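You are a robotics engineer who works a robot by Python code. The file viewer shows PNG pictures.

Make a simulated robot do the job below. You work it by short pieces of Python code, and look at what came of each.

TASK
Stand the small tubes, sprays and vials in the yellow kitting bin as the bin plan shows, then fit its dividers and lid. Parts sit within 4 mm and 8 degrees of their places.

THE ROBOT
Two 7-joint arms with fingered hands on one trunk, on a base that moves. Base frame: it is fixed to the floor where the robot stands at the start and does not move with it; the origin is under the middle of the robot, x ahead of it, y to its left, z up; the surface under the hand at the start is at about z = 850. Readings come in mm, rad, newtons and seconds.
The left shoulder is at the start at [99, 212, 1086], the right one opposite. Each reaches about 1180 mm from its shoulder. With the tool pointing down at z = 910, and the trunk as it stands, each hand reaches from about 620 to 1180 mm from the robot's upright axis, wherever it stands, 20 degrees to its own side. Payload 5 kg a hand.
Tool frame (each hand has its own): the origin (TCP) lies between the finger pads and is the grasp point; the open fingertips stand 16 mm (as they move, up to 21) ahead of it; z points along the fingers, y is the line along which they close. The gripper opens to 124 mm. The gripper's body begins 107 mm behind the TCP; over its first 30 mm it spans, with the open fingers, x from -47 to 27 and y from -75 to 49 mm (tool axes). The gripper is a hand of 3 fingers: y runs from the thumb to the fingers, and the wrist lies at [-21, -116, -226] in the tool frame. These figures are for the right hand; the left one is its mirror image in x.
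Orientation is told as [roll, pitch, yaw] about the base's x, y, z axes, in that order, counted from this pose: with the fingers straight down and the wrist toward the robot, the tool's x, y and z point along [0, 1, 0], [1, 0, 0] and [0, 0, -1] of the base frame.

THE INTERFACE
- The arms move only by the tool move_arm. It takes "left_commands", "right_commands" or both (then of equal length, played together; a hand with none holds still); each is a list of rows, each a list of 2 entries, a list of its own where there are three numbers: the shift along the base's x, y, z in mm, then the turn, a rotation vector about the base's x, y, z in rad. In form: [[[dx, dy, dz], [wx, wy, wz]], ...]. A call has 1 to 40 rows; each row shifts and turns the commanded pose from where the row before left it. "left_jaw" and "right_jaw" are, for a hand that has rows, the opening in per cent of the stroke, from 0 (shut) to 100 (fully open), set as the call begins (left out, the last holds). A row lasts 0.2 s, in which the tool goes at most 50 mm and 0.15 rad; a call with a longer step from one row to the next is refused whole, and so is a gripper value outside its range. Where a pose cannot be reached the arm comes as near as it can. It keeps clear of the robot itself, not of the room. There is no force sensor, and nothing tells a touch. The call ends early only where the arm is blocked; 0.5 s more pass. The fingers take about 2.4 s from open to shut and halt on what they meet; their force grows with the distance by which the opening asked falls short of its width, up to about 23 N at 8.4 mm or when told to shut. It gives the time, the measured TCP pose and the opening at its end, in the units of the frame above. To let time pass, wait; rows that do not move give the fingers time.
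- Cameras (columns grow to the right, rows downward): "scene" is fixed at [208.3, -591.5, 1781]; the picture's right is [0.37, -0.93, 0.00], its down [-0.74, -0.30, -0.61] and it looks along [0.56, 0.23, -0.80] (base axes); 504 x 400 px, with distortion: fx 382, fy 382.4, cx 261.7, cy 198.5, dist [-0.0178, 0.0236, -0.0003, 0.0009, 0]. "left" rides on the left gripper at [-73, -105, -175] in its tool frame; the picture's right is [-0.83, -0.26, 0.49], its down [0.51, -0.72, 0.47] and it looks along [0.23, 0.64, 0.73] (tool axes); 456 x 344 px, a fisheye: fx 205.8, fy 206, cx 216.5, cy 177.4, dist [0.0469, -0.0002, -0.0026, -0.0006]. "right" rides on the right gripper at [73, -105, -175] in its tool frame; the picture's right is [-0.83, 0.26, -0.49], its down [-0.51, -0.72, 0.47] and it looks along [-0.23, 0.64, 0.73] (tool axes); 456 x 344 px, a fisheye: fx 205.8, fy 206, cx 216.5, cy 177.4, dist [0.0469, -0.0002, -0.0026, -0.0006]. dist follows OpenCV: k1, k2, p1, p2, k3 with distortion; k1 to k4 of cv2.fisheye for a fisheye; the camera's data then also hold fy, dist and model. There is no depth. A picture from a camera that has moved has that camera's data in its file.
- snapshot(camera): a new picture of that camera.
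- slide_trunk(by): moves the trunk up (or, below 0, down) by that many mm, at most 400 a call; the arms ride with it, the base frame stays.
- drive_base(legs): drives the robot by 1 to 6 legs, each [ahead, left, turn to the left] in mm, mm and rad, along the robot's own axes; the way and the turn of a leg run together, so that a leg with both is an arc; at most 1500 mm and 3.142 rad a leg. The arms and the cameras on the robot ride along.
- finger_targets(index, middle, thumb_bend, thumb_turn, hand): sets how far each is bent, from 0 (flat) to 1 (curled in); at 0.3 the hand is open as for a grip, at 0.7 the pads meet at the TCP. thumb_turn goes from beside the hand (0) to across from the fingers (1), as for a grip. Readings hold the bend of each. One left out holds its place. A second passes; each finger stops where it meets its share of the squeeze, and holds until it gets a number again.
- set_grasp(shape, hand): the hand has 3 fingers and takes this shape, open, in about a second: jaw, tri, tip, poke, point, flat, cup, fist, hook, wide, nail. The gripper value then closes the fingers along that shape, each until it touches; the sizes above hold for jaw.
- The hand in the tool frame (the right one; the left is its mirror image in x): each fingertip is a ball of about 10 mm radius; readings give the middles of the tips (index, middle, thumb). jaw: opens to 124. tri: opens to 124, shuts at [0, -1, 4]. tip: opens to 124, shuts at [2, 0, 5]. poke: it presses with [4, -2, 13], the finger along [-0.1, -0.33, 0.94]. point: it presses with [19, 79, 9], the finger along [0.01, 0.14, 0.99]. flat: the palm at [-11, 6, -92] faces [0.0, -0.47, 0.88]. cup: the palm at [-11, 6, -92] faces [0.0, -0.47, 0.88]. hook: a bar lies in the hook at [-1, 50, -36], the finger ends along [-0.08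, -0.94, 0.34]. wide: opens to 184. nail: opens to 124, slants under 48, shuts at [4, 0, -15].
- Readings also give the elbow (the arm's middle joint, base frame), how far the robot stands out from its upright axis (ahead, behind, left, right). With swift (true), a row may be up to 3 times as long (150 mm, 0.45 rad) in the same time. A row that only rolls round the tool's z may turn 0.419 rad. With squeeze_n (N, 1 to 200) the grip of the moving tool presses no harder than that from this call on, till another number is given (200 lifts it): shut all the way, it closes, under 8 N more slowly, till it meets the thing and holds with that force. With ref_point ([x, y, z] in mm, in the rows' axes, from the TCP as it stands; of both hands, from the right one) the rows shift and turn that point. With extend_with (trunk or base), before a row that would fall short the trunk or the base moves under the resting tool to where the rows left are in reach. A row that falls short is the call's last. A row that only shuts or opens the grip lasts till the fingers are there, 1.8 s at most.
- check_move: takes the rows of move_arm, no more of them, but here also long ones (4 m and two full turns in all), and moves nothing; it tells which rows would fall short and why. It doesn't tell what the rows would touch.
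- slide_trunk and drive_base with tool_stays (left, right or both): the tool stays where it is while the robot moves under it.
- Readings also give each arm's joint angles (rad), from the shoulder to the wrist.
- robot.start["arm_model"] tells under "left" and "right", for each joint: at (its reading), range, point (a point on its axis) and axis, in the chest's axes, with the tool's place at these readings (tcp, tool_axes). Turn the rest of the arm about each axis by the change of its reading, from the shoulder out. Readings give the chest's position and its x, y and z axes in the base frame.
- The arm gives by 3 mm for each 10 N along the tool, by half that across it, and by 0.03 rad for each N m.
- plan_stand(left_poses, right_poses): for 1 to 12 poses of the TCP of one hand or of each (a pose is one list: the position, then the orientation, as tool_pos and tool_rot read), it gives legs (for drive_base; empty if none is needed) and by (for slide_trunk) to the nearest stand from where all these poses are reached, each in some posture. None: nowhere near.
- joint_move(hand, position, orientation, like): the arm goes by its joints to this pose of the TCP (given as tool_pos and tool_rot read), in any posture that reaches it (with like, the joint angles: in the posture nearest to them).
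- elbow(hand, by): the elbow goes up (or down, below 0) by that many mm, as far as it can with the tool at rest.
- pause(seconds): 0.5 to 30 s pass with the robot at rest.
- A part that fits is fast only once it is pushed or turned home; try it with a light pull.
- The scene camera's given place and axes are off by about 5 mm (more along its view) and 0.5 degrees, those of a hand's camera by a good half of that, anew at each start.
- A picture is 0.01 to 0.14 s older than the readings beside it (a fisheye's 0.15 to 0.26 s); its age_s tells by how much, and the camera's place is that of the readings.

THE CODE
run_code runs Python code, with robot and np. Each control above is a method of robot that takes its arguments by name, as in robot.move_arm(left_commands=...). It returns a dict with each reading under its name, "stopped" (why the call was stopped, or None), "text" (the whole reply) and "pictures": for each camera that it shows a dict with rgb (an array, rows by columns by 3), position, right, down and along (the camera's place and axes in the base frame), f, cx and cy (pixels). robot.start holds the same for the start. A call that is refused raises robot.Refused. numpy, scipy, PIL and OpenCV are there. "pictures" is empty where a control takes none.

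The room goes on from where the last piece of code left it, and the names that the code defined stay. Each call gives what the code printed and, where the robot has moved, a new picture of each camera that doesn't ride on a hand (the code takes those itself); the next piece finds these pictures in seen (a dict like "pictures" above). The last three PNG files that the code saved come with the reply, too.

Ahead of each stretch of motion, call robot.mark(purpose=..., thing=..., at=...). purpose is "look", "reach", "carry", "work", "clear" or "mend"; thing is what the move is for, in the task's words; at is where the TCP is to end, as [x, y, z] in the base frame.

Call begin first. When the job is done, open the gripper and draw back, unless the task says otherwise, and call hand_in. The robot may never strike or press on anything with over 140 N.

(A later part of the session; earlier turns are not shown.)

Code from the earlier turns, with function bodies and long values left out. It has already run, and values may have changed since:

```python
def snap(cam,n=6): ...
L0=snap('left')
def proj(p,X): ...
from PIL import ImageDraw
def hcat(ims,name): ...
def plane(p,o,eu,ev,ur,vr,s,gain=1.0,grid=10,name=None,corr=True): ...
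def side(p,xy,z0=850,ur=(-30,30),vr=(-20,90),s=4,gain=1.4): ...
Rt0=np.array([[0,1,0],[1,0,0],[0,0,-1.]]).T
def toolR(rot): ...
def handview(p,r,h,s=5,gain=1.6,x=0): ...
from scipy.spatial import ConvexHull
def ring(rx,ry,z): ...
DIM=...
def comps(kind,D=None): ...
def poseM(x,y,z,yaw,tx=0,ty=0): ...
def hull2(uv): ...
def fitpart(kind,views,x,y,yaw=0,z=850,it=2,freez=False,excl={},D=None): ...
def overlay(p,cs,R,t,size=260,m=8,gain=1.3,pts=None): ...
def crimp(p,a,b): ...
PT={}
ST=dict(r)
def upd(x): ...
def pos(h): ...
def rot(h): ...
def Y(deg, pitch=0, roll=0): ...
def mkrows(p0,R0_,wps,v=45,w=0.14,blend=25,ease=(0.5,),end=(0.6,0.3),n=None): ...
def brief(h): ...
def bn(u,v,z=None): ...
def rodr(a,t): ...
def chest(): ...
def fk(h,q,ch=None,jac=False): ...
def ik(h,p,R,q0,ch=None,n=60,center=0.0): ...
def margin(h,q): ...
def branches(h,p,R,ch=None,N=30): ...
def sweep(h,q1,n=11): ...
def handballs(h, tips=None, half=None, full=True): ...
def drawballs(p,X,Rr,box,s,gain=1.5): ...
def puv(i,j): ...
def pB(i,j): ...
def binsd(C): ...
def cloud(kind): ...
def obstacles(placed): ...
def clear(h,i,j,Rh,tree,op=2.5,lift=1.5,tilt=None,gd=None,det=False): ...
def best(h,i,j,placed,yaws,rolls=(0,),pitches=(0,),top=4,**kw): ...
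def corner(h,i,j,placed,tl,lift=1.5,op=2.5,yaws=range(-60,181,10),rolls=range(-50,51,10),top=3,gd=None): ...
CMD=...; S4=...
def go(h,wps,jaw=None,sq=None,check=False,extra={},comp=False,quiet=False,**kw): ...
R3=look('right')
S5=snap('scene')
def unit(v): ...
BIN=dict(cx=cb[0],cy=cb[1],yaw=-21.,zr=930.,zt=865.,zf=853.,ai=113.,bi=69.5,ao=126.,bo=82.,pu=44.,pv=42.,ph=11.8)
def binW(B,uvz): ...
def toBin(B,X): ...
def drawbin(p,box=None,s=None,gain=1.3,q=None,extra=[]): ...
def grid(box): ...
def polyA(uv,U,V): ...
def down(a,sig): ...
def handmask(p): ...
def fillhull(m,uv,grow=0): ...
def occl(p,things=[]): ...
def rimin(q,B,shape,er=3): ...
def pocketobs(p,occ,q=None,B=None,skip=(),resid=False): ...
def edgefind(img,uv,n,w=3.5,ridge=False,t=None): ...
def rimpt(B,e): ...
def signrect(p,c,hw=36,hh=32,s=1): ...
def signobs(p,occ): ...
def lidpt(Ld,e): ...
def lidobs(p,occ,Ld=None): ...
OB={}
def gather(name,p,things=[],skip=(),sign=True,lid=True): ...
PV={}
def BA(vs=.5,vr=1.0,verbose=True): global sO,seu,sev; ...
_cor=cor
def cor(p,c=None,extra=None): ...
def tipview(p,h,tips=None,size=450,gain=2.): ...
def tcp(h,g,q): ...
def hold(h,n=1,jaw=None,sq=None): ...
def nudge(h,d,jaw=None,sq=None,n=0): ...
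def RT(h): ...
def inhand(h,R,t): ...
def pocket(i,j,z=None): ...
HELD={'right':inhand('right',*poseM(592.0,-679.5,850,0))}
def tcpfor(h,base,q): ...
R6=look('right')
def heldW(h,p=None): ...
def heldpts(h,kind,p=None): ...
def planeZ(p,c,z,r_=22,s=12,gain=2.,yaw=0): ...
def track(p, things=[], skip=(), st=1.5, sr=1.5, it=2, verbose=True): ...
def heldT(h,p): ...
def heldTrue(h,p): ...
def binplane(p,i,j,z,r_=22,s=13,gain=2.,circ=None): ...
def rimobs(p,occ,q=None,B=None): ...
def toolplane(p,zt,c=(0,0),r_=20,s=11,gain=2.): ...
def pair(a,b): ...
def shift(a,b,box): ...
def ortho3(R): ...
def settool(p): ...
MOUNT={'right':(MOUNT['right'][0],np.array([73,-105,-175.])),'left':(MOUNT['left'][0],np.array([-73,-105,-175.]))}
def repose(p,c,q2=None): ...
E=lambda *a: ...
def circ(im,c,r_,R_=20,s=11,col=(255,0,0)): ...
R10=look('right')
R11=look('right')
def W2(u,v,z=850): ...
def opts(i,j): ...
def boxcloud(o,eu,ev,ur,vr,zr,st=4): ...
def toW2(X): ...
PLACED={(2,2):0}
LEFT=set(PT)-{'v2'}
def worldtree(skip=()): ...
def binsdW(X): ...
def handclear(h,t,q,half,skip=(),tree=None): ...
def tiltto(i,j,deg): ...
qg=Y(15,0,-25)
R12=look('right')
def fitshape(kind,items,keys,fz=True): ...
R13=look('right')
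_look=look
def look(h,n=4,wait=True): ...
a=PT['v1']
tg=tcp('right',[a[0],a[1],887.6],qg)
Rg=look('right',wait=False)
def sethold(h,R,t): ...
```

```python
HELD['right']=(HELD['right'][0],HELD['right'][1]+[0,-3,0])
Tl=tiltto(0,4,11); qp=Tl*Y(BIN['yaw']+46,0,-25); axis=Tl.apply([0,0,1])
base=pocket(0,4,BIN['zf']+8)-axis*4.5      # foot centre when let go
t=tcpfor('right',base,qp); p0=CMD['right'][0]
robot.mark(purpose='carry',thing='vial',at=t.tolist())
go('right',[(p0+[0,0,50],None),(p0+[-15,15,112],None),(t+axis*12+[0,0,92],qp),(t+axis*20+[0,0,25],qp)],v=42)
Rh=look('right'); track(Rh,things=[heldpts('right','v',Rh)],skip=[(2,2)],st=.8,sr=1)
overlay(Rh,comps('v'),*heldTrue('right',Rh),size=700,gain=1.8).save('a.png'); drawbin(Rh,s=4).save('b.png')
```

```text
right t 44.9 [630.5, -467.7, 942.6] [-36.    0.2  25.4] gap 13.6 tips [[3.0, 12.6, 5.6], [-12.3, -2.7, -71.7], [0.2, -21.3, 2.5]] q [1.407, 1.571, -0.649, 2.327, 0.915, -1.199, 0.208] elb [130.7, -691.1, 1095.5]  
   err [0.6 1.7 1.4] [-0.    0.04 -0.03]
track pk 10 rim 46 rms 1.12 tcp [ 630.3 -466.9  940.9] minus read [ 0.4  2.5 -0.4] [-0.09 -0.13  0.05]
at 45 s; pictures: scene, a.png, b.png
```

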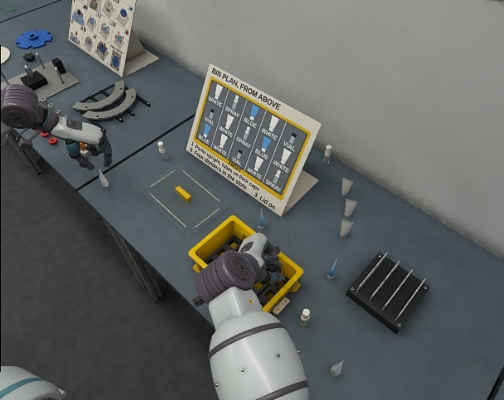

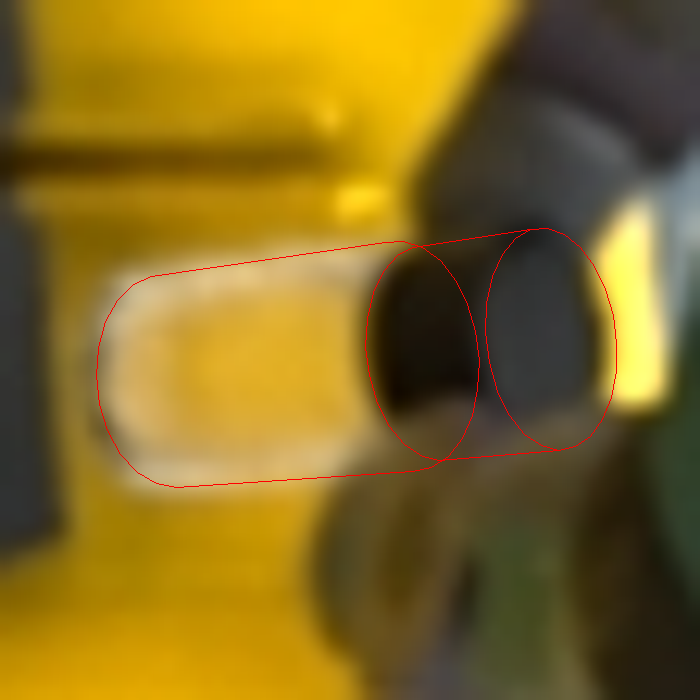

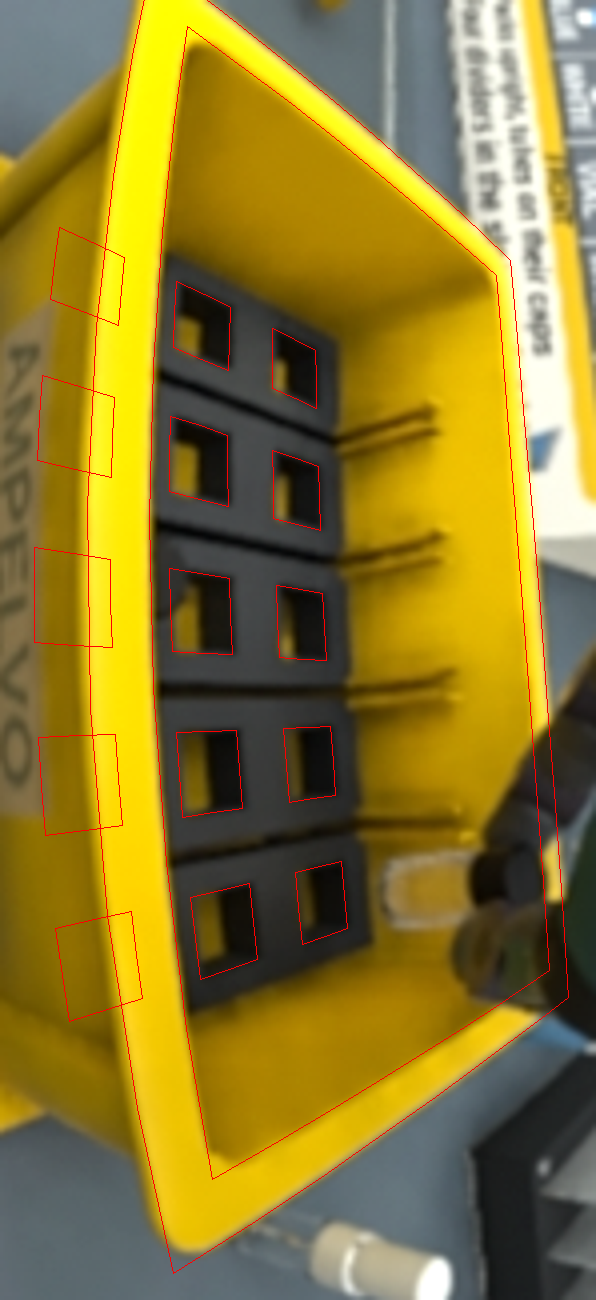

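```python
Rh['name']='Rh'; PV.pop('Rh',None); track(Rh,things=[heldpts('right','v',Rh)],st=.8,sr=1)
vial22=np.vstack(comps('v'))+pocket(2,2)
for it in range(2):
    gather('Rh',Rh,things=[heldpts('right','v',Rh),vial22],skip=[(2,2),(1,2)],sign=True)
    BA(vs=.7,vr=.8,verbose=it)
q_=cor(Rh)
for a_ in OB['Rh']['rim']: print(a_[0][:3],((proj(q_,binW(BIN,rimpt(BIN,a_[0])))[0]-a_[1])@a_[2]).round(1),end='; ')
for a_ in OB['Rh']['pk']: print(a_[0],(proj(q_,pocket(*a_[0],BIN['zt']))[0]-a_[1]).round(2),a_[2].round(1))
for ph in(11,11.25,11.5,11.75,12):
    print(ph,[round(sum(pocketobs(p,occl(p,[heldpts('right','v',p)]),B=dict(BIN,ph=ph,zf=BIN['zt']-d),skip=[(2,2),(1,2)],resid=True)[1] for p in(Rh,R6))) for d in(11,12,13,14)])
```

```text
track pk 10 rim 46 rms 1.12 tcp [ 630.3 -466.9  940.9] minus read [ 0.4  2.5 -0.4] [-0.09 -0.13  0.05]
Rh {'pk': 9, 'rim': 44, 'sg': 10, 'lid': 3}
{'cx': 622.43, 'cy': -384.39, 'yaw': -20.57, 'zr': 932.06, 'zt': 866.89, 'zf': 854.39, 'ai': 113.79, 'bi': 69.32, 'ao': 126.2, 'bo': 81.84, 'pu': 44.19, 'pv': 42.26, 'ph': 11.25} [0.72 0.69 0.09 1.43 1.43]
{'cx': 794.79, 'cy': -102.06, 'yaw': -21.99, 'z': 852.45, 'a': 109.72, 'b': 65.66}
Rh {'pk': 9, 'rim': 43, 'sg': 10, 'lid': 3}
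scene [ 3.7 -1.3  1.5  9.4  1.6 -4.2] +- [2.3 2.5 2.  2.2 2.2 1.6] bias 0.02
left [-2.1  3.  -3.5 -4.3  2.5 -2.2] +- [1.3 1.3 1.4 1.5 1.5 1.5] bias 0.15
right [-0.7  2.  -3.  -1.9  1.  -0.7] +- [1.  1.  1.1 1.2 1.1 1.2] bias 0.07
S0 {'pk': 0.1, 'rim': 0.59, 'lid': 0.08, 'sg': 0.05} 
L0 {'pk': 0.07, 'rim': 0.21, 'lid': 0.17, 'sg': 0.04} [ 0.7  0.4  0.1 -0.5  0.4  0. ]
R0 {'pk': 0.1, 'rim': 0.18, 'lid': 0.09, 'sg': 0.05} [ 0.4 -0.1 -0.2  0.1  0.3  0.6]
L2 {'pk': 0.25, 'rim': 0.31, 'lid': 0.07, 'sg': 0.07} [-0.3 -0.6 -0.1  0.3 -0.5 -0.1]
L3 {'pk': 0.31, 'rim': 0.38, 'lid': 0.06, 'sg': 0.05} [-0.3  0.3 -0.2  0.   0.1  0. ]
R3 {'pk': 0.31, 'rim': 0.12, 'lid': 0.1, 'sg': 0.05} [-0.5  0.4 -0.1 -0.6 -0.2 -0.1]
R6 {'pk': 0.16, 'rim': 0.36, 'lid': 0.17} [-0.3  0.6  0.2 -0.4 -0.2 -0.3]
R4 {'pk': 0.27, 'rim': 0.17} [ 0.2  0.3 -0.3 -0.3 -0.  -0.1]
R8 {'pk': 0.17, 'rim': 0.2, 'lid': 0.07} [ 0.3 -0.   0.3  0.1  0.4  0.2]
R11 {'lid': 0.15, 'sg': 0.11} [-0.2 -0.3 -0.6  0.4 -0.8  0.4]
Rh {'pk': 0.15, 'rim': 0.61, 'lid': 0.1, 'sg': 0.05} [ 0.  -1.3  0.3  0.7  0.6 -0.7]
{'cx': 622.44, 'cy': -384.4, 'yaw': -20.57, 'zr': 932.02, 'zt': 866.84, 'zf': 854.34, 'ai': 113.79, 'bi': 69.32, 'ao': 126.21, 'bo': 81.84, 'pu': 44.19, 'pv': 42.25, 'ph': 11.25} [0.72 0.69 0.09 1.43 1.44]
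{'cx': 794.81, 'cy': -102.06, 'yaw': -21.99, 'z': 852.41, 'a': 109.72, 'b': 65.66}
('i', 0, -1) -0.3; ('i', 0, -1) -0.3; ('i', 0, -1) -0.2; ('i', 0, -1) -0.1; ('i', 0, -1) 0.0; ('i', 0, -1) -0.1; ('i', 0, -1) 0.1; ('i', 0, 1) 0.6; ('i', 0, 1) -0.3; ('i', 0, 1) -0.6; ('i', 0, 1) -0.7; ('i', 1, -1) 0.1; ('i', 1, -1) 0.2; ('i', 1, -1) 0.0; ('i', 1, -1) 0.3; ('i', 1, -1) 0.1; ('i', 1, -1) 0.3; ('i', 1, -1) 0.2; ('i', 1, -1) 0.4; ('i', 1, -1) -0.1; ('i', 1, 1) 0.1; ('i', 1, 1) 0.2; ('i', 1, 1) 0.3; ('i', 1, 1) 0.3; ('i', 1, 1) 0.2; ('i', 1, 1) 0.4; ('i', 1, 1) -0.1; ('o', 0, -1) -0.3; ('o', 0, -1) -0.2; ('o', 0, -1) -0.3; ('o', 0, -1) -0.1; ('o', 0, -1) -0.1; ('o', 0, 1) 0.1; ('o', 0, 1) 0.0; ('o', 0, 1) 0.0; ('o', 0, 1) 0.1; ('o', 0, 1) 0.1; ('o', 0, 1) 0.1; ('o', 1, 1) 3.6; ('o', 1, 1) -0.9; ('o', 1, 1) 0.0; ('o', 1, 1) 0.0; ('o', 1, 1) 0.1; (0, 0) [0.03 0.24] 9.4
(0, 1) [-0.01  0.07] 8.2
(0, 2) [-0.01 -0.  ] 8.3
(0, 3) [0.27 0.12] 5.2
(0, 4) [0.35 0.03] 4.3
(1, 0) [-0.23  0.03] 8.0
(1, 1) [-0.07 -0.03] 6.9
(1, 3) [ 0.06 -0.14] 6.8
(1, 4) [ 0.18 -0.1 ] 6.5
11 [813, 670, 553, 469]
11.25 [851, 699, 572, 475]
11.5 [906, 749, 612, 504]
11.75 [977, 815, 672, 554]
12 [1060, 896, 749, 624]
at 45 s; pictures: none, as the robot has not moved
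```

```python
for ph in(11,11.25,11.5):
    print(ph,[round(sum(pocketobs(p,occl(p,[heldpts('right','v',p)]),B=dict(BIN,ph=ph,zf=BIN['zt']-d),skip=[(2,2),(1,2)],resid=True)[1] for p in(Rh,R6))) for d in(14,15,16,17)])
cb=(BIN['cx'],BIN['cy']); yb=np.radians(BIN['yaw'])
def tr(p,**kw):
    kw.setdefault('st',.9); kw.setdefault('sr',1.); return track(p,**kw)
tr(Rh,things=[heldpts('right','v',Rh),vial22],skip=[(2,2),(1,2)])
def heldside(p,h,kind,ur=(-18,18),vr=(-14,56),s=12,gain=1.7,H=None):
    # picture rectified to the plane through the held part's axis that faces the camera, with the model's outline
    H=H or HELD[h]; q=_cor(p); Rt=p['tool'][1].as_matrix()@Rt0; R=Rt@H[0]; t=p['tool'][0]+Rt@H[1]; ax=R[:,2]
    eu=unit(np.cross(t-q['position'],ax)); im=plane(q,t,eu,ax,ur,vr,s,gain,grid=5,corr=False); d=ImageDraw.Draw(im); n=np.cross(eu,ax)
    for c in comps(kind):
        X=c@R.T+t; D=X-q['position']; Xp=q['position']+D*(((t-q['position'])@n)/(D@n))[:,None]; u=np.column_stack([((Xp-t)@eu-ur[0])*s,(vr[1]-(Xp-t)@ax)*s]); u=u[ConvexHull(u).vertices]
        d.line([tuple(a) for a in u]+[tuple(u[0])],fill=(255,0,0))
    return im
print(HELD['right'][1])
hcat([heldside(p,'right','v') for p in(Rg,Rh)],'a.png')
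```

```text
11 [469, 421, 410, 436]
11.25 [475, 413, 388, 401]
11.5 [504, 429, 391, 391]
track pk 9 rim 43 rms 1.08 tcp [ 630.8 -468.2  941.3] minus read [0.9 1.2 0.1] [-0.04 -0.05  0.03]
[16.80359121 -4.00172322 38.11553684]
at 45 s; pictures: a.png
```

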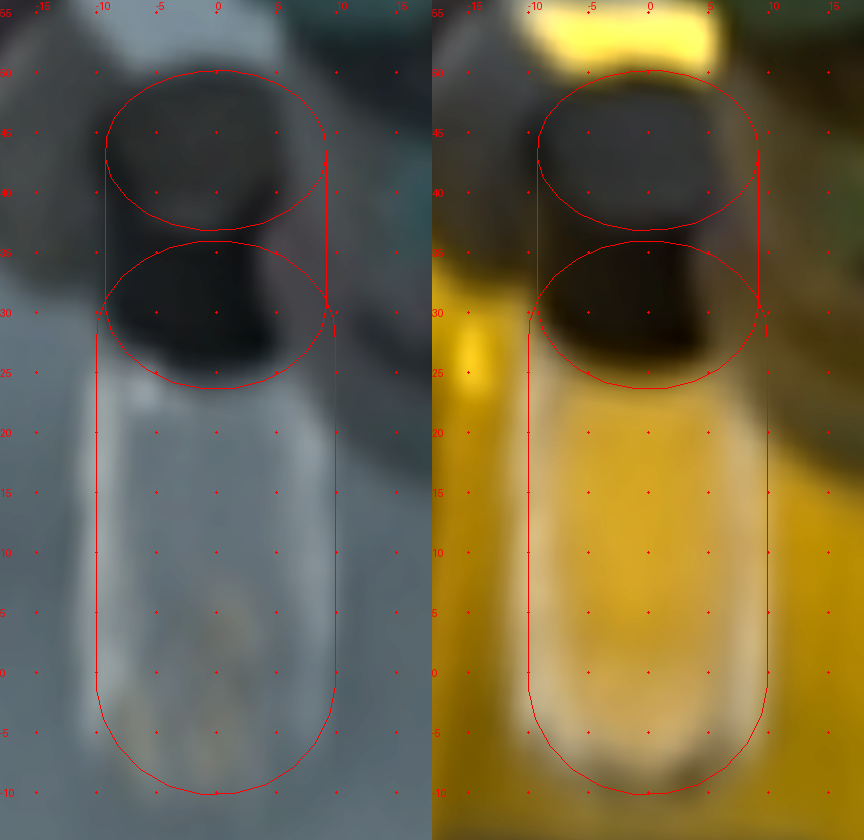

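```python
BIN['zf']=BIN['zt']-14.5; ZF=BIN['zf']
def binsd(C):
    zr=BIN['zr']; z=np.minimum(C[:,2],zr); f=(zr-z)/65; hx=69.3-3.5*f; hy=113.6-5*f; rc_=8
    qx=np.abs(C[:,0])-hx+rc_; qy=np.abs(C[:,1])-hy+rc_
    d2=-(np.hypot(np.maximum(qx,0),np.maximum(qy,0))+np.minimum(np.maximum(qx,qy),0)-rc_)
    dz=C[:,2]-zr
    d=np.where(dz>0,np.hypot(np.maximum(d2,0)+np.maximum(-d2-13,0),dz),d2)
    yy=np.abs(np.abs(np.abs(C[:,1])-44.2)-22.1)
    rib=np.sqrt(np.maximum(63-np.abs(C[:,0]),0)**2+np.maximum(yy-4,0)**2+np.maximum(C[:,2]-900,0)**2)
    return np.minimum(np.minimum(d,rib),C[:,2]-BIN['zt'])
HELD['right']=(HELD['right'][0],HELD['right'][1]+[0,.7,0])
def binclear(h,t,q,tips=None,half=None):
    C,Rr=handballs(h,tips=tips,half=half); X=C@(q.as_matrix()@Rt0).T+t; d=binsdW(X)-Rr; i=d.argmin(); return round(d[i],1),C[i].round()
tips=[[2.5,14.5,5.3],[0,0,0],[.5,-21,2.7]]
for tl in(10,11,12):
  for y in(43,46,49):
    Tl=tiltto(0,4,tl); q=Tl*Y(BIN['yaw']+y,0,-25); axis=Tl.apply([0,0,1]); base=pocket(0,4,BIN['zt']-5)-axis*5; t=tcpfor('right',base,q)
    print(tl,y,binclear('right',t,q,tips),binclear('right',t+axis*14,q,tips),binclear('right',t+q.apply([-2.5,0,0]),q,half=20.8))
```

```text
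10 43 (np.float64(1.6), array([ 2., 20., -5.])) (np.float64(5.0), array([ 2., 14.,  5.])) (np.float64(-0.3), array([ 2., 23., -2.]))
10 46 (np.float64(2.6), array([ 2., 20., -5.])) (np.float64(5.6), array([ 2., 14.,  5.])) (np.float64(0.5), array([ 2., 20.,  4.]))
10 49 (np.float64(2.9), array([  0., -21.,   3.])) (np.float64(5.6), array([  0., -21.,   3.])) (np.float64(0.9), array([  1., -21.,   3.]))
11 43 (np.float64(2.0), array([ 2., 20., -5.])) (np.float64(5.5), array([ 2., 14.,  5.])) (np.float64(0.1), array([ 2., 20.,  4.]))
11 46 (np.float64(3.1), array([ 2., 20., -5.])) (np.float64(6.1), array([ 2., 14.,  5.])) (np.float64(0.9), array([ 2., 20.,  4.]))
11 49 (np.float64(3.3), array([  0., -21.,   3.])) (np.float64(6.2), array([  0., -21.,   3.])) (np.float64(1.3), array([  1., -21.,   3.]))
12 43 (np.float64(2.5), array([ 2., 20., -5.])) (np.float64(5.9), array([ 2., 14.,  5.])) (np.float64(0.5), array([ 2., 20.,  4.]))
12 46 (np.float64(3.5), array([ 2., 20., -5.])) (np.float64(6.5), array([ 2., 14.,  5.])) (np.float64(1.3), array([ 2., 20.,  4.]))
12 49 (np.float64(3.7), array([  0., -21.,   3.])) (np.float64(6.8), array([  0., -21.,   3.])) (np.float64(1.7), array([  1., -21.,   3.]))
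at 45 s; pictures: none, as the robot has not moved
```

```python
Tl=tiltto(0,4,11); qp=Tl*Y(BIN['yaw']+48,0,-25); axis=Tl.apply([0,0,1]); base=pocket(0,4,BIN['zt']-5)-axis*5; t=tcpfor('right',base,qp)
off=Rh['true'][0]-Rh['tool'][0]; print(off)
go('right',[(t-off+axis*15,qp)],v=14,ease=(.6,))
Ri=look('right'); tr(Ri,things=[heldpts('right','v',Ri),vial22],skip=[(2,2),(1,2),(0,4)])
R,b=heldTrue('right',Ri); print(toBin(BIN,b)-toBin(BIN,base+axis*15), np.degrees(np.arccos(R[2,2])))
hcat([heldside(p,'right','v') for p in(Rh,Ri)],'a.png'); drawbin(Ri,box=(120,150,260,290),s=8).save('b.png')
```

```text
[0.85882079 1.2260141  0.11308568]
right t 46.7 [629.7, -471.2, 912.4] [-36.    0.6  27.1] gap 13.4 tips [[2.8, 14.3, 4.9], [-12.3, -2.7, -71.7], [0.2, -21.3, 2.5]] q [1.358, 1.606, -0.689, 2.328, 0.871, -1.107, 0.223] elb [122.4, -688.9, 1102.9]  
   err [1.2 0.8 0.2] [ 0.    0.   -0.27]
track pk 4 rim 28 rms 1.44 tcp [ 628.5 -471.4  911.6] minus read [-0.1  0.6 -0.6] [ 0.07  0.09 -0.02]
[[ 0.96850594 -0.81100295 -0.72093804]] 11.035615467852935
at 47 s; pictures: scene, a.png, b.png
```

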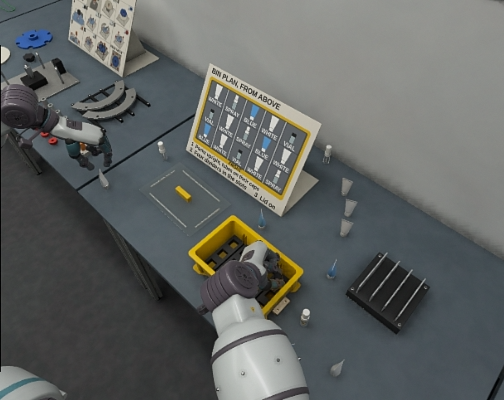

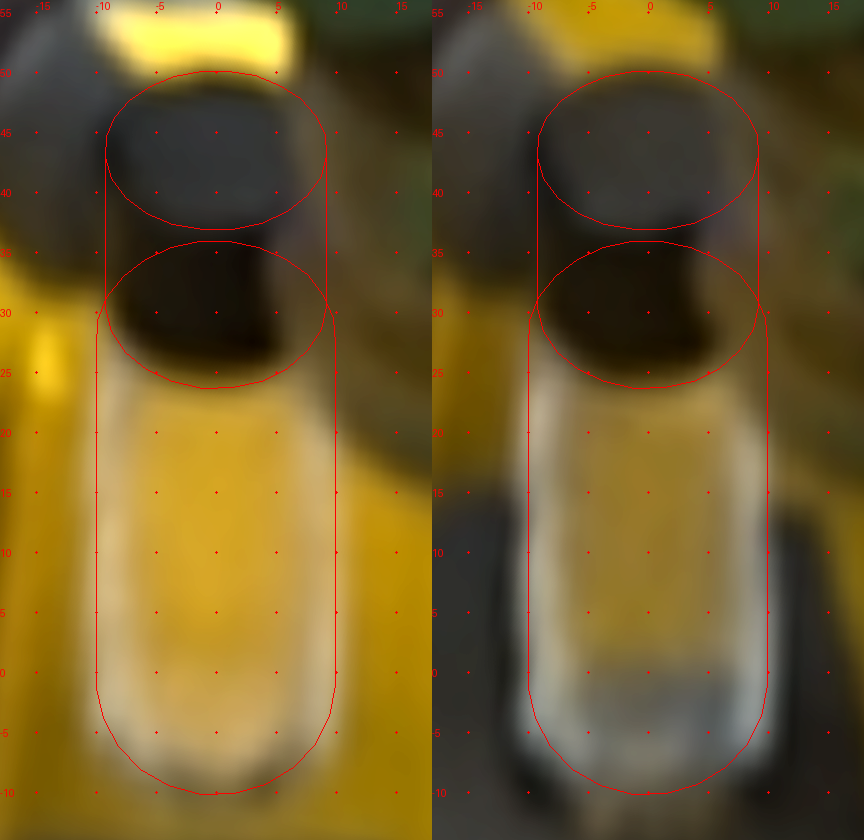

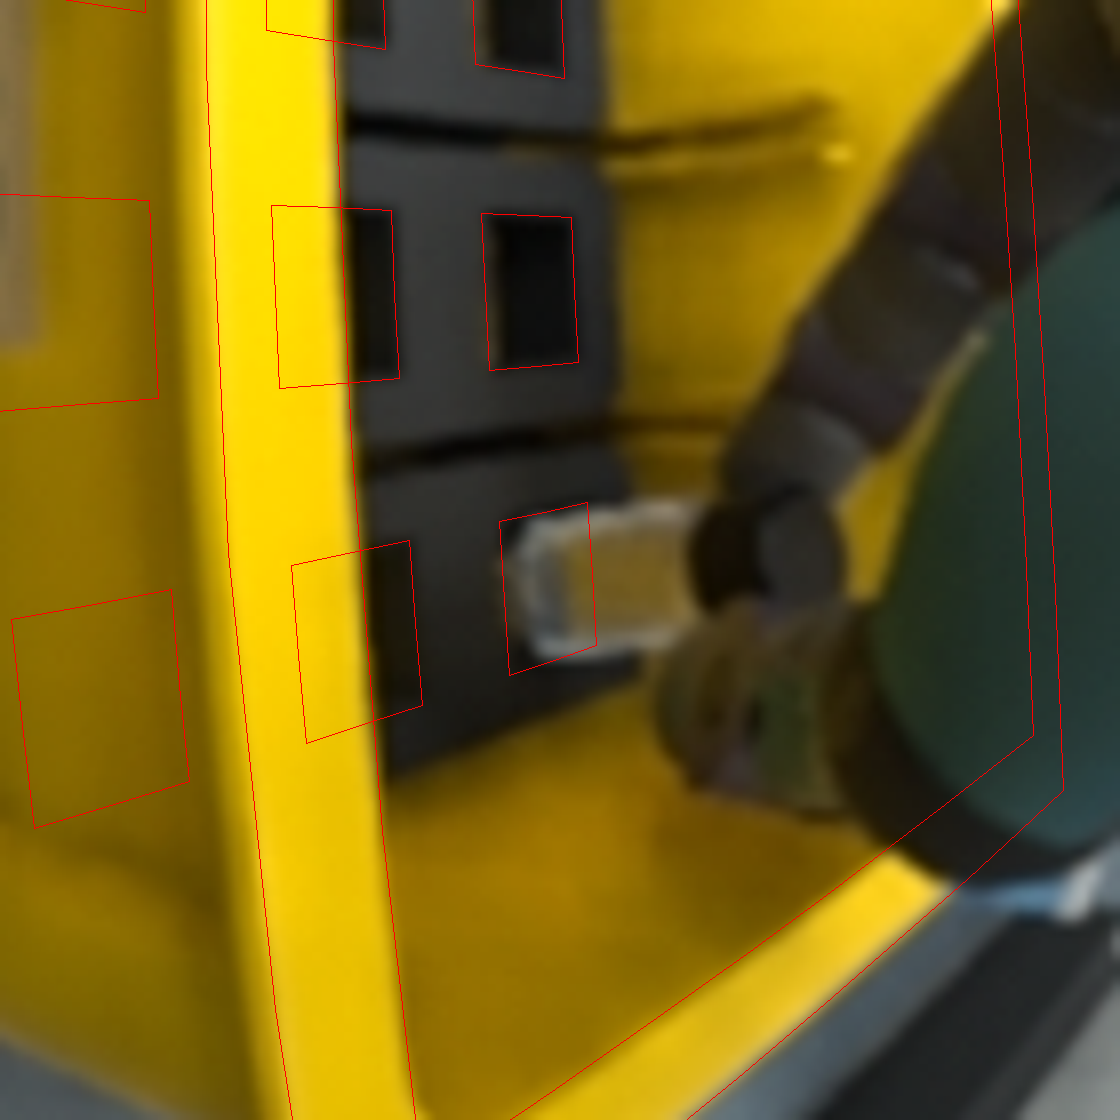

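```python
d=base+axis*15-b; p0=CMD['right'][0]
go('right',[(p0+d-axis*1.5,None),(p0+d-axis*15,None)],v=5,blend=0,ease=(),end=(.6,))
Rj=look('right'); tr(Rj,things=[heldpts('right','v',Rj),vial22],skip=[(2,2),(1,2),(0,4)])
R,b=heldTrue('right',Rj); print(toBin(BIN,b)-toBin(BIN,base), np.degrees(np.arccos(R[2,2])))
hcat([heldside(p,'right','v') for p in(Ri,Rj)],'a.png'); drawbin(Rj,box=(120,150,260,290),s=8).save('b.png')
```

```text
right t 48.4 [631.0, -474.7, 899.4] [-36.    0.6  27.2] gap 13.2 tips [[2.8, 14.3, 4.9], [-12.3, -2.7, -71.7], [0.2, -21.3, 2.5]] q [1.339, 1.606, -0.707, 2.321, 0.84, -1.082, 0.237] elb [122.0, -691.1, 1100.5]  
   err [ 0.2 -0.8  1.2] [ 0.    0.   -0.22]
track pk 4 rim 24 rms 1.67 tcp [ 630.4 -473.8  897.3] minus read [-0.4  0.2 -1. ] [0.09 0.24 0.  ]
[[ 0.49889812 -0.2792446  -0.37450521]] 10.91366508759379
at 49 s; pictures: scene, a.png, b.png
```

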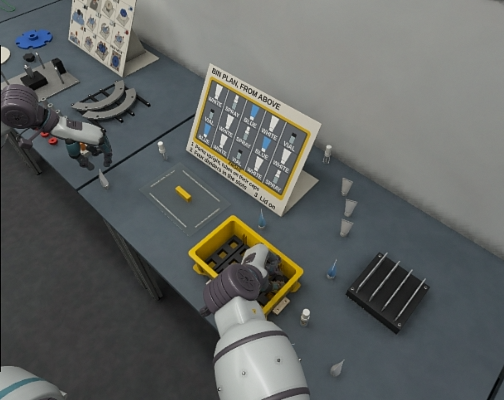

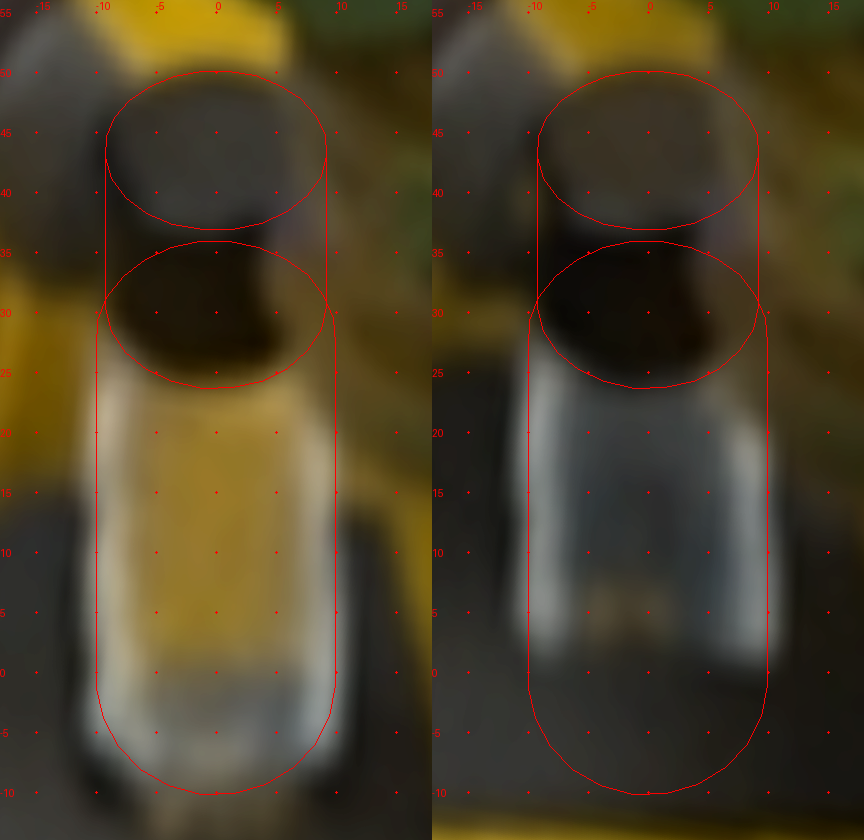

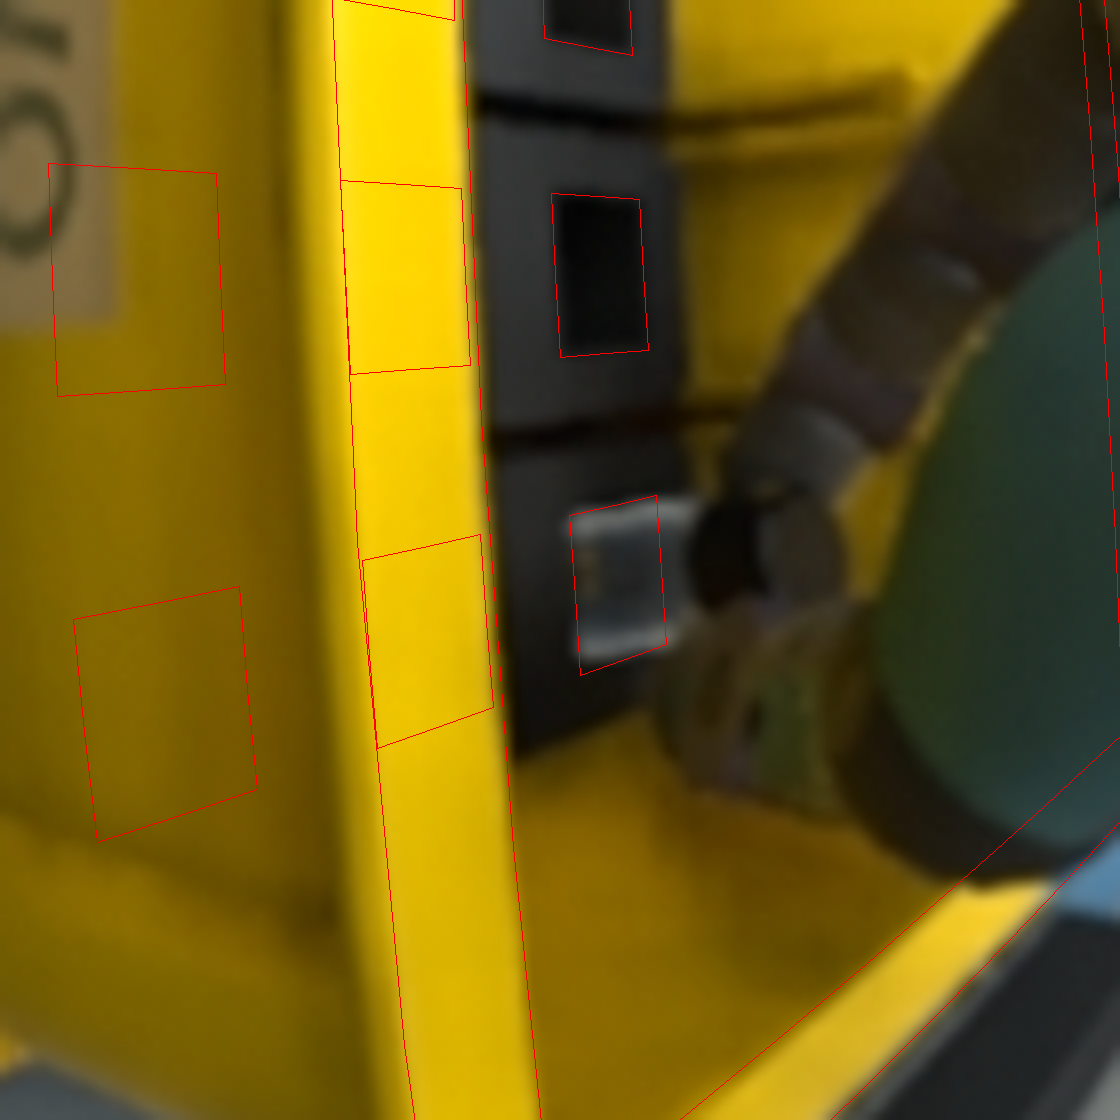

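```python
p0=CMD['right'][0]
robot.mark(purpose='clear',thing='vial',at=(p0+axis*30+[0,0,55]).tolist())
nudge('right',qp.apply([-1.3,0,0]),jaw=18,n=3)
p0=CMD['right'][0]
go('right',[(p0+axis*30,None),(p0+axis*30+[0,0,55],None)],v=30,ease=(.3,.6))
PLACED[(0,4)]=0
Rk=look('right'); tr(Rk,skip=[(2,2),(1,2),(0,4)])
overlay(Rk,comps('v'),np.eye(3),pocket(0,4),size=700,m=15,gain=2).save('a.png')
def camgap(h,q):
    p,R,pts=fk(h,q); c=p+R@MOUNT[h][1]; ax=unit(pts[4]-pts[5]); s=(c-pts[5])@ax; return round(s),round(np.linalg.norm(c-pts[5]-s*ax))
def near(h,p,R,q0=None):
    q,e,pts=ik(h,np.array(p,float),R,ST[h+'_joint angles'] if q0 is None else q0,n=100,center=.1); print(q.round(2),'err',round(e,1),'margin',round(margin(h,q),2),'elbow',pts[3].round(),'cam',camgap(h,q)); return q
for y,r_ in((-42,-30),(138,35)):
    near('right',pocket(2,4,918),tiltto(2,4,4)*Y(BIN['yaw']+y,0,r_))
    for yy in ((-40,-10,20) if y<0 else (30,60,90)): near('right',[*PT['s1'][:2],915],Y(yy,0,r_))
```

```text
right t 50.2 [631.1, -474.5, 898.3] [-36.    0.6  27.2] gap 26.5 tips [[1.5, 17.4, 4.2], [-12.3, -2.7, -71.7], [1.2, -24.5, 3.3]] q [1.337, 1.609, -0.709, 2.323, 0.838, -1.08, 0.241] elb [125.0, -691.5, 1102.3]  
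   err [1.4 0.  0.1] None
right t 51.8 [627.4, -468.0, 982.0] [-35.9   0.5  27.2] gap 22.0 tips [[1.2, 21.4, 5.7], [-13.3, -5.3, -56.1], [-0.8, -20.5, 3.1]] q [1.431, 1.571, -0.567, 2.314, 1.023, -1.241, 0.124] elb [131.1, -689.2, 1096.8]  
   err [ 0.1  1.3 -0.7] [ 0.13  0.   -0.22]
track pk 8 rim 58 rms 0.64 tcp [ 626.1 -465.5  980.8] minus read [-1.2  3.8 -1.9] [0.01 0.03 0.01]
[ 2.96  1.04 -2.42  2.14  1.39 -1.99  1.77] err 0.0 margin 0.0 elbow [ 308. -610. 1251.] cam (-69, 82)
[ 1.8   1.46 -1.07  2.2   0.81 -1.96  1.04] err 0.0 margin 0.05 elbow [ 181. -683. 1072.] cam (-47, 97)
[ 1.17  1.76 -0.55  2.31  0.88 -1.37  0.76] err 0.0 margin 0.21 elbow [  88. -684. 1165.] cam (-58, 91)
[ 1.34  1.96 -0.82  2.29  1.05 -0.77  0.27] err 0.0 margin 0.22 elbow [  15. -663. 1223.] cam (-37, 101)
[ 2.55  1.1  -2.07  1.57  2.41 -2.   -1.31] err 0.0 margin 0.0 elbow [ 333. -624. 1155.] cam (108, 4)
[ 1.68  1.66 -1.1   1.59  2.45 -1.28 -0.52] err 0.0 margin 0.41 elbow [  97. -690. 1107.] cam (50, 95)
[ 1.5   1.4  -0.74  1.4   2.31 -1.79 -0.74] err 0.0 margin 0.22 elbow [ 195. -678. 1041.] cam (88, 62)
[ 2.28  1.29 -1.68  1.32  2.35 -2.01 -1.17] err 0.0 margin 0.0 elbow [ 266. -660. 1098.] cam (106, 17)
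at 52 s; pictures: scene, a.png
```

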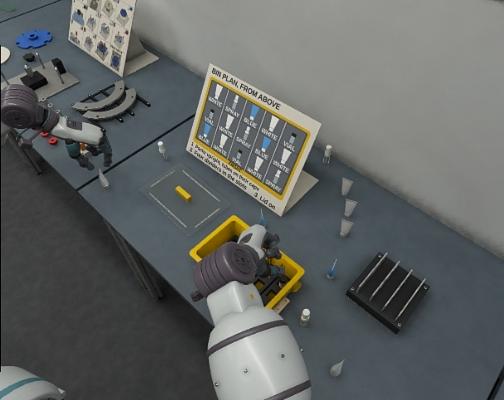

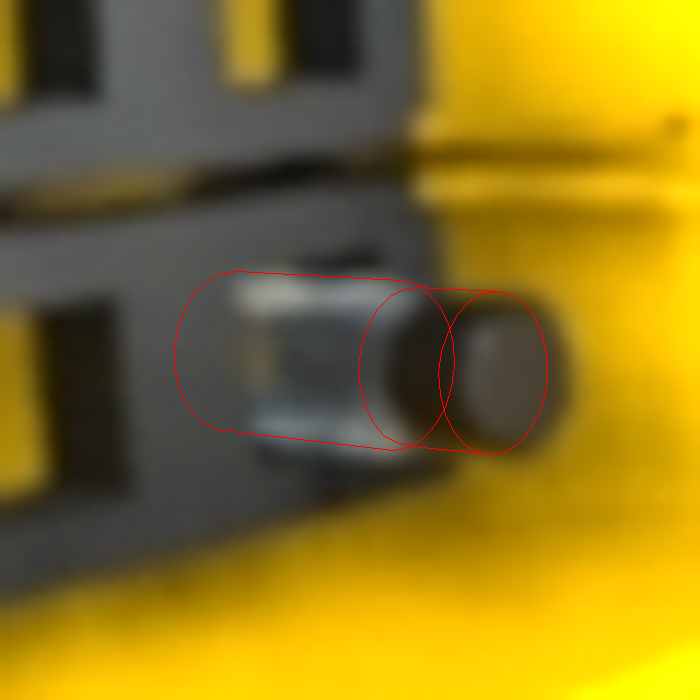

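```python
tr(R10,skip=[(2,2)])
hcat([drawbin(Rk,s=4,extra=[ring(9.25,9.25,43.8)+pocket(0,4),ring(9.25,9.25,43.8)+pocket(2,2)]),overlay(R10,comps('v'),np.eye(3),pocket(2,2),size=700,m=15,gain=2)],'a.png')
```

```text
track pk 4 rim 26 rms 0.36 tcp [ 584.1 -368.4  977.8] minus read [ 0.1  0.2 -2.3] [ 0.01  0.02 -0.01]
at 52 s; pictures: a.png
```

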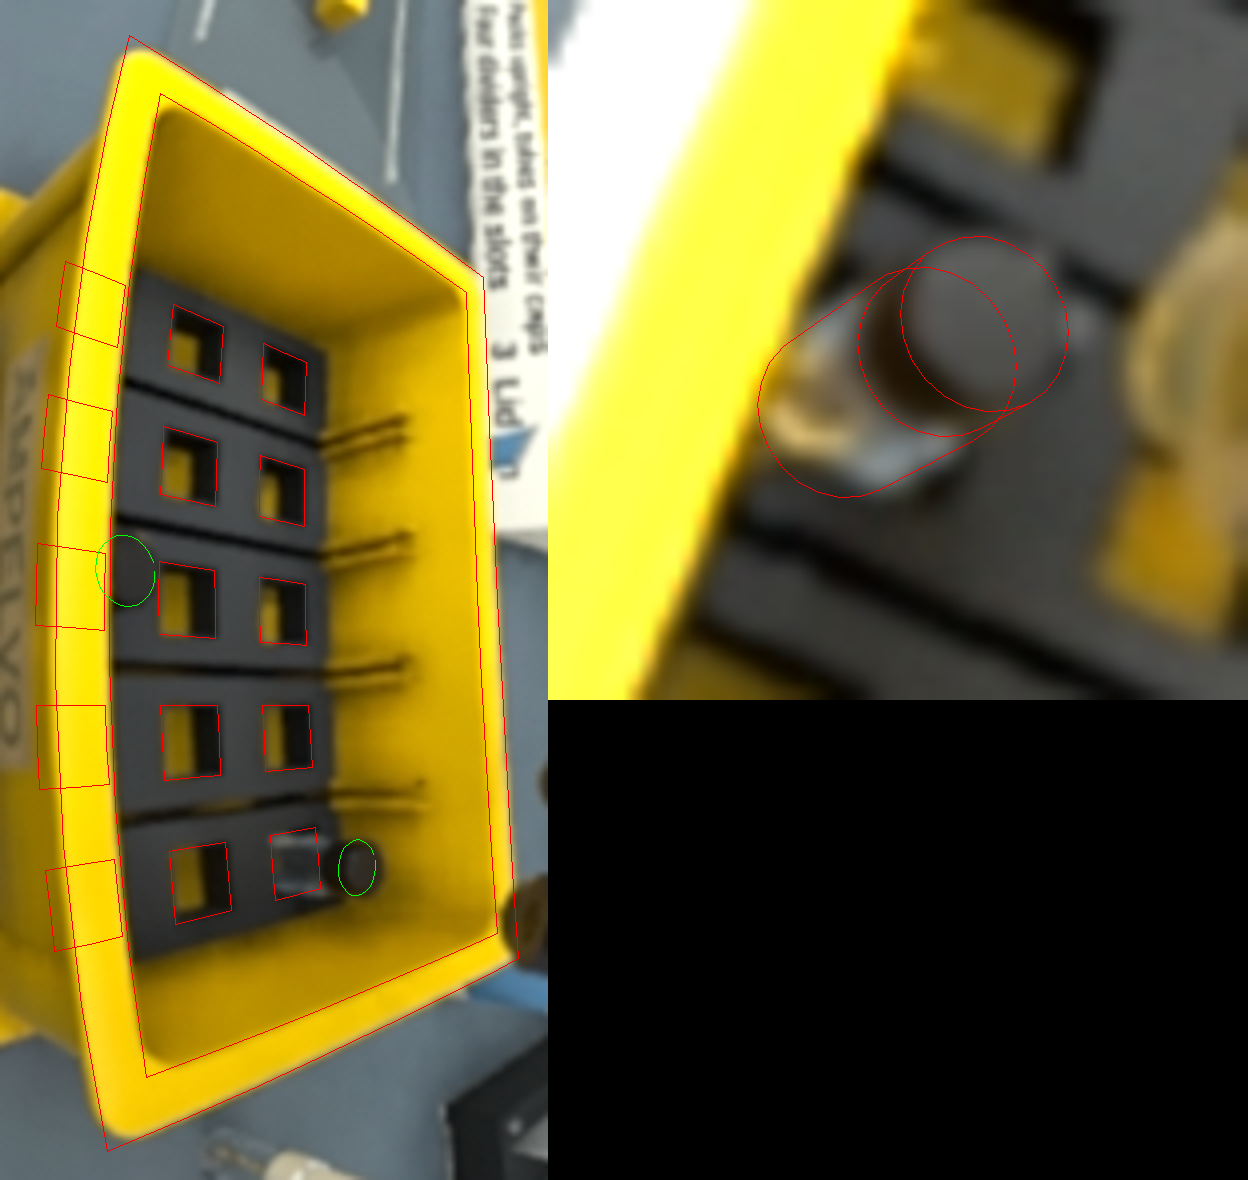

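```python
Sx=snap('scene'); qn=ST['right_joint angles']
def armview(p,q,h='right',a=5,b=4,vr=(-90,480)):
    _,R,pts=fk(h,q); ax=unit(pts[b]-pts[a]); eu=unit(np.cross(pts[a]-cor(p)['position'],ax)); print(pts.round())
    return plane(p,pts[a],eu,ax,(-130,130),vr,1.8,1.2,grid=20)
hcat([armview(Sx,qn),armview(S4,[1.463,1.436,-0.401,1.34,2.025,-1.785,-1.196]),armview(S5,[1.262,1.831,-0.679,1.658,2.142,-0.974,-0.635])],'a.png')
handview(S4,dict(right_tool_rot=[0,0,1.208],right_tool_pos=[596,-681,1000]),'right').save('c.png')
R_=toolR([0,0,np.radians(-49)]); plane(S4,CMD['left'][0]+R_[:,0]*21,R_[:,1],-R_[:,2],(-260,100),(-20,340),3,1.3,grid=20).save('b.png')
```

```text
[[  99. -127. 1088.]
 [  99. -211. 1088.]
 [  99. -354. 1088.]
 [ 133. -689. 1096.]
 [ 258. -620. 1126.]
 [ 473. -417. 1177.]
 [ 514. -425. 1142.]]
[[  99. -127. 1088.]
 [  99. -211. 1088.]
 [ 113. -353. 1075.]
 [ 179. -683. 1060.]
 [ 303. -743. 1108.]
 [ 574. -796. 1225.]
 [ 586. -765. 1181.]]
[[  99. -127. 1088.]
 [  99. -211. 1088.]
 [  77. -349. 1118.]
 [  61. -679. 1186.]
 [ 200. -725. 1187.]
 [ 499. -748. 1172.]
 [ 529. -734. 1128.]]
at 52 s; pictures: a.png, c.png, b.png
```

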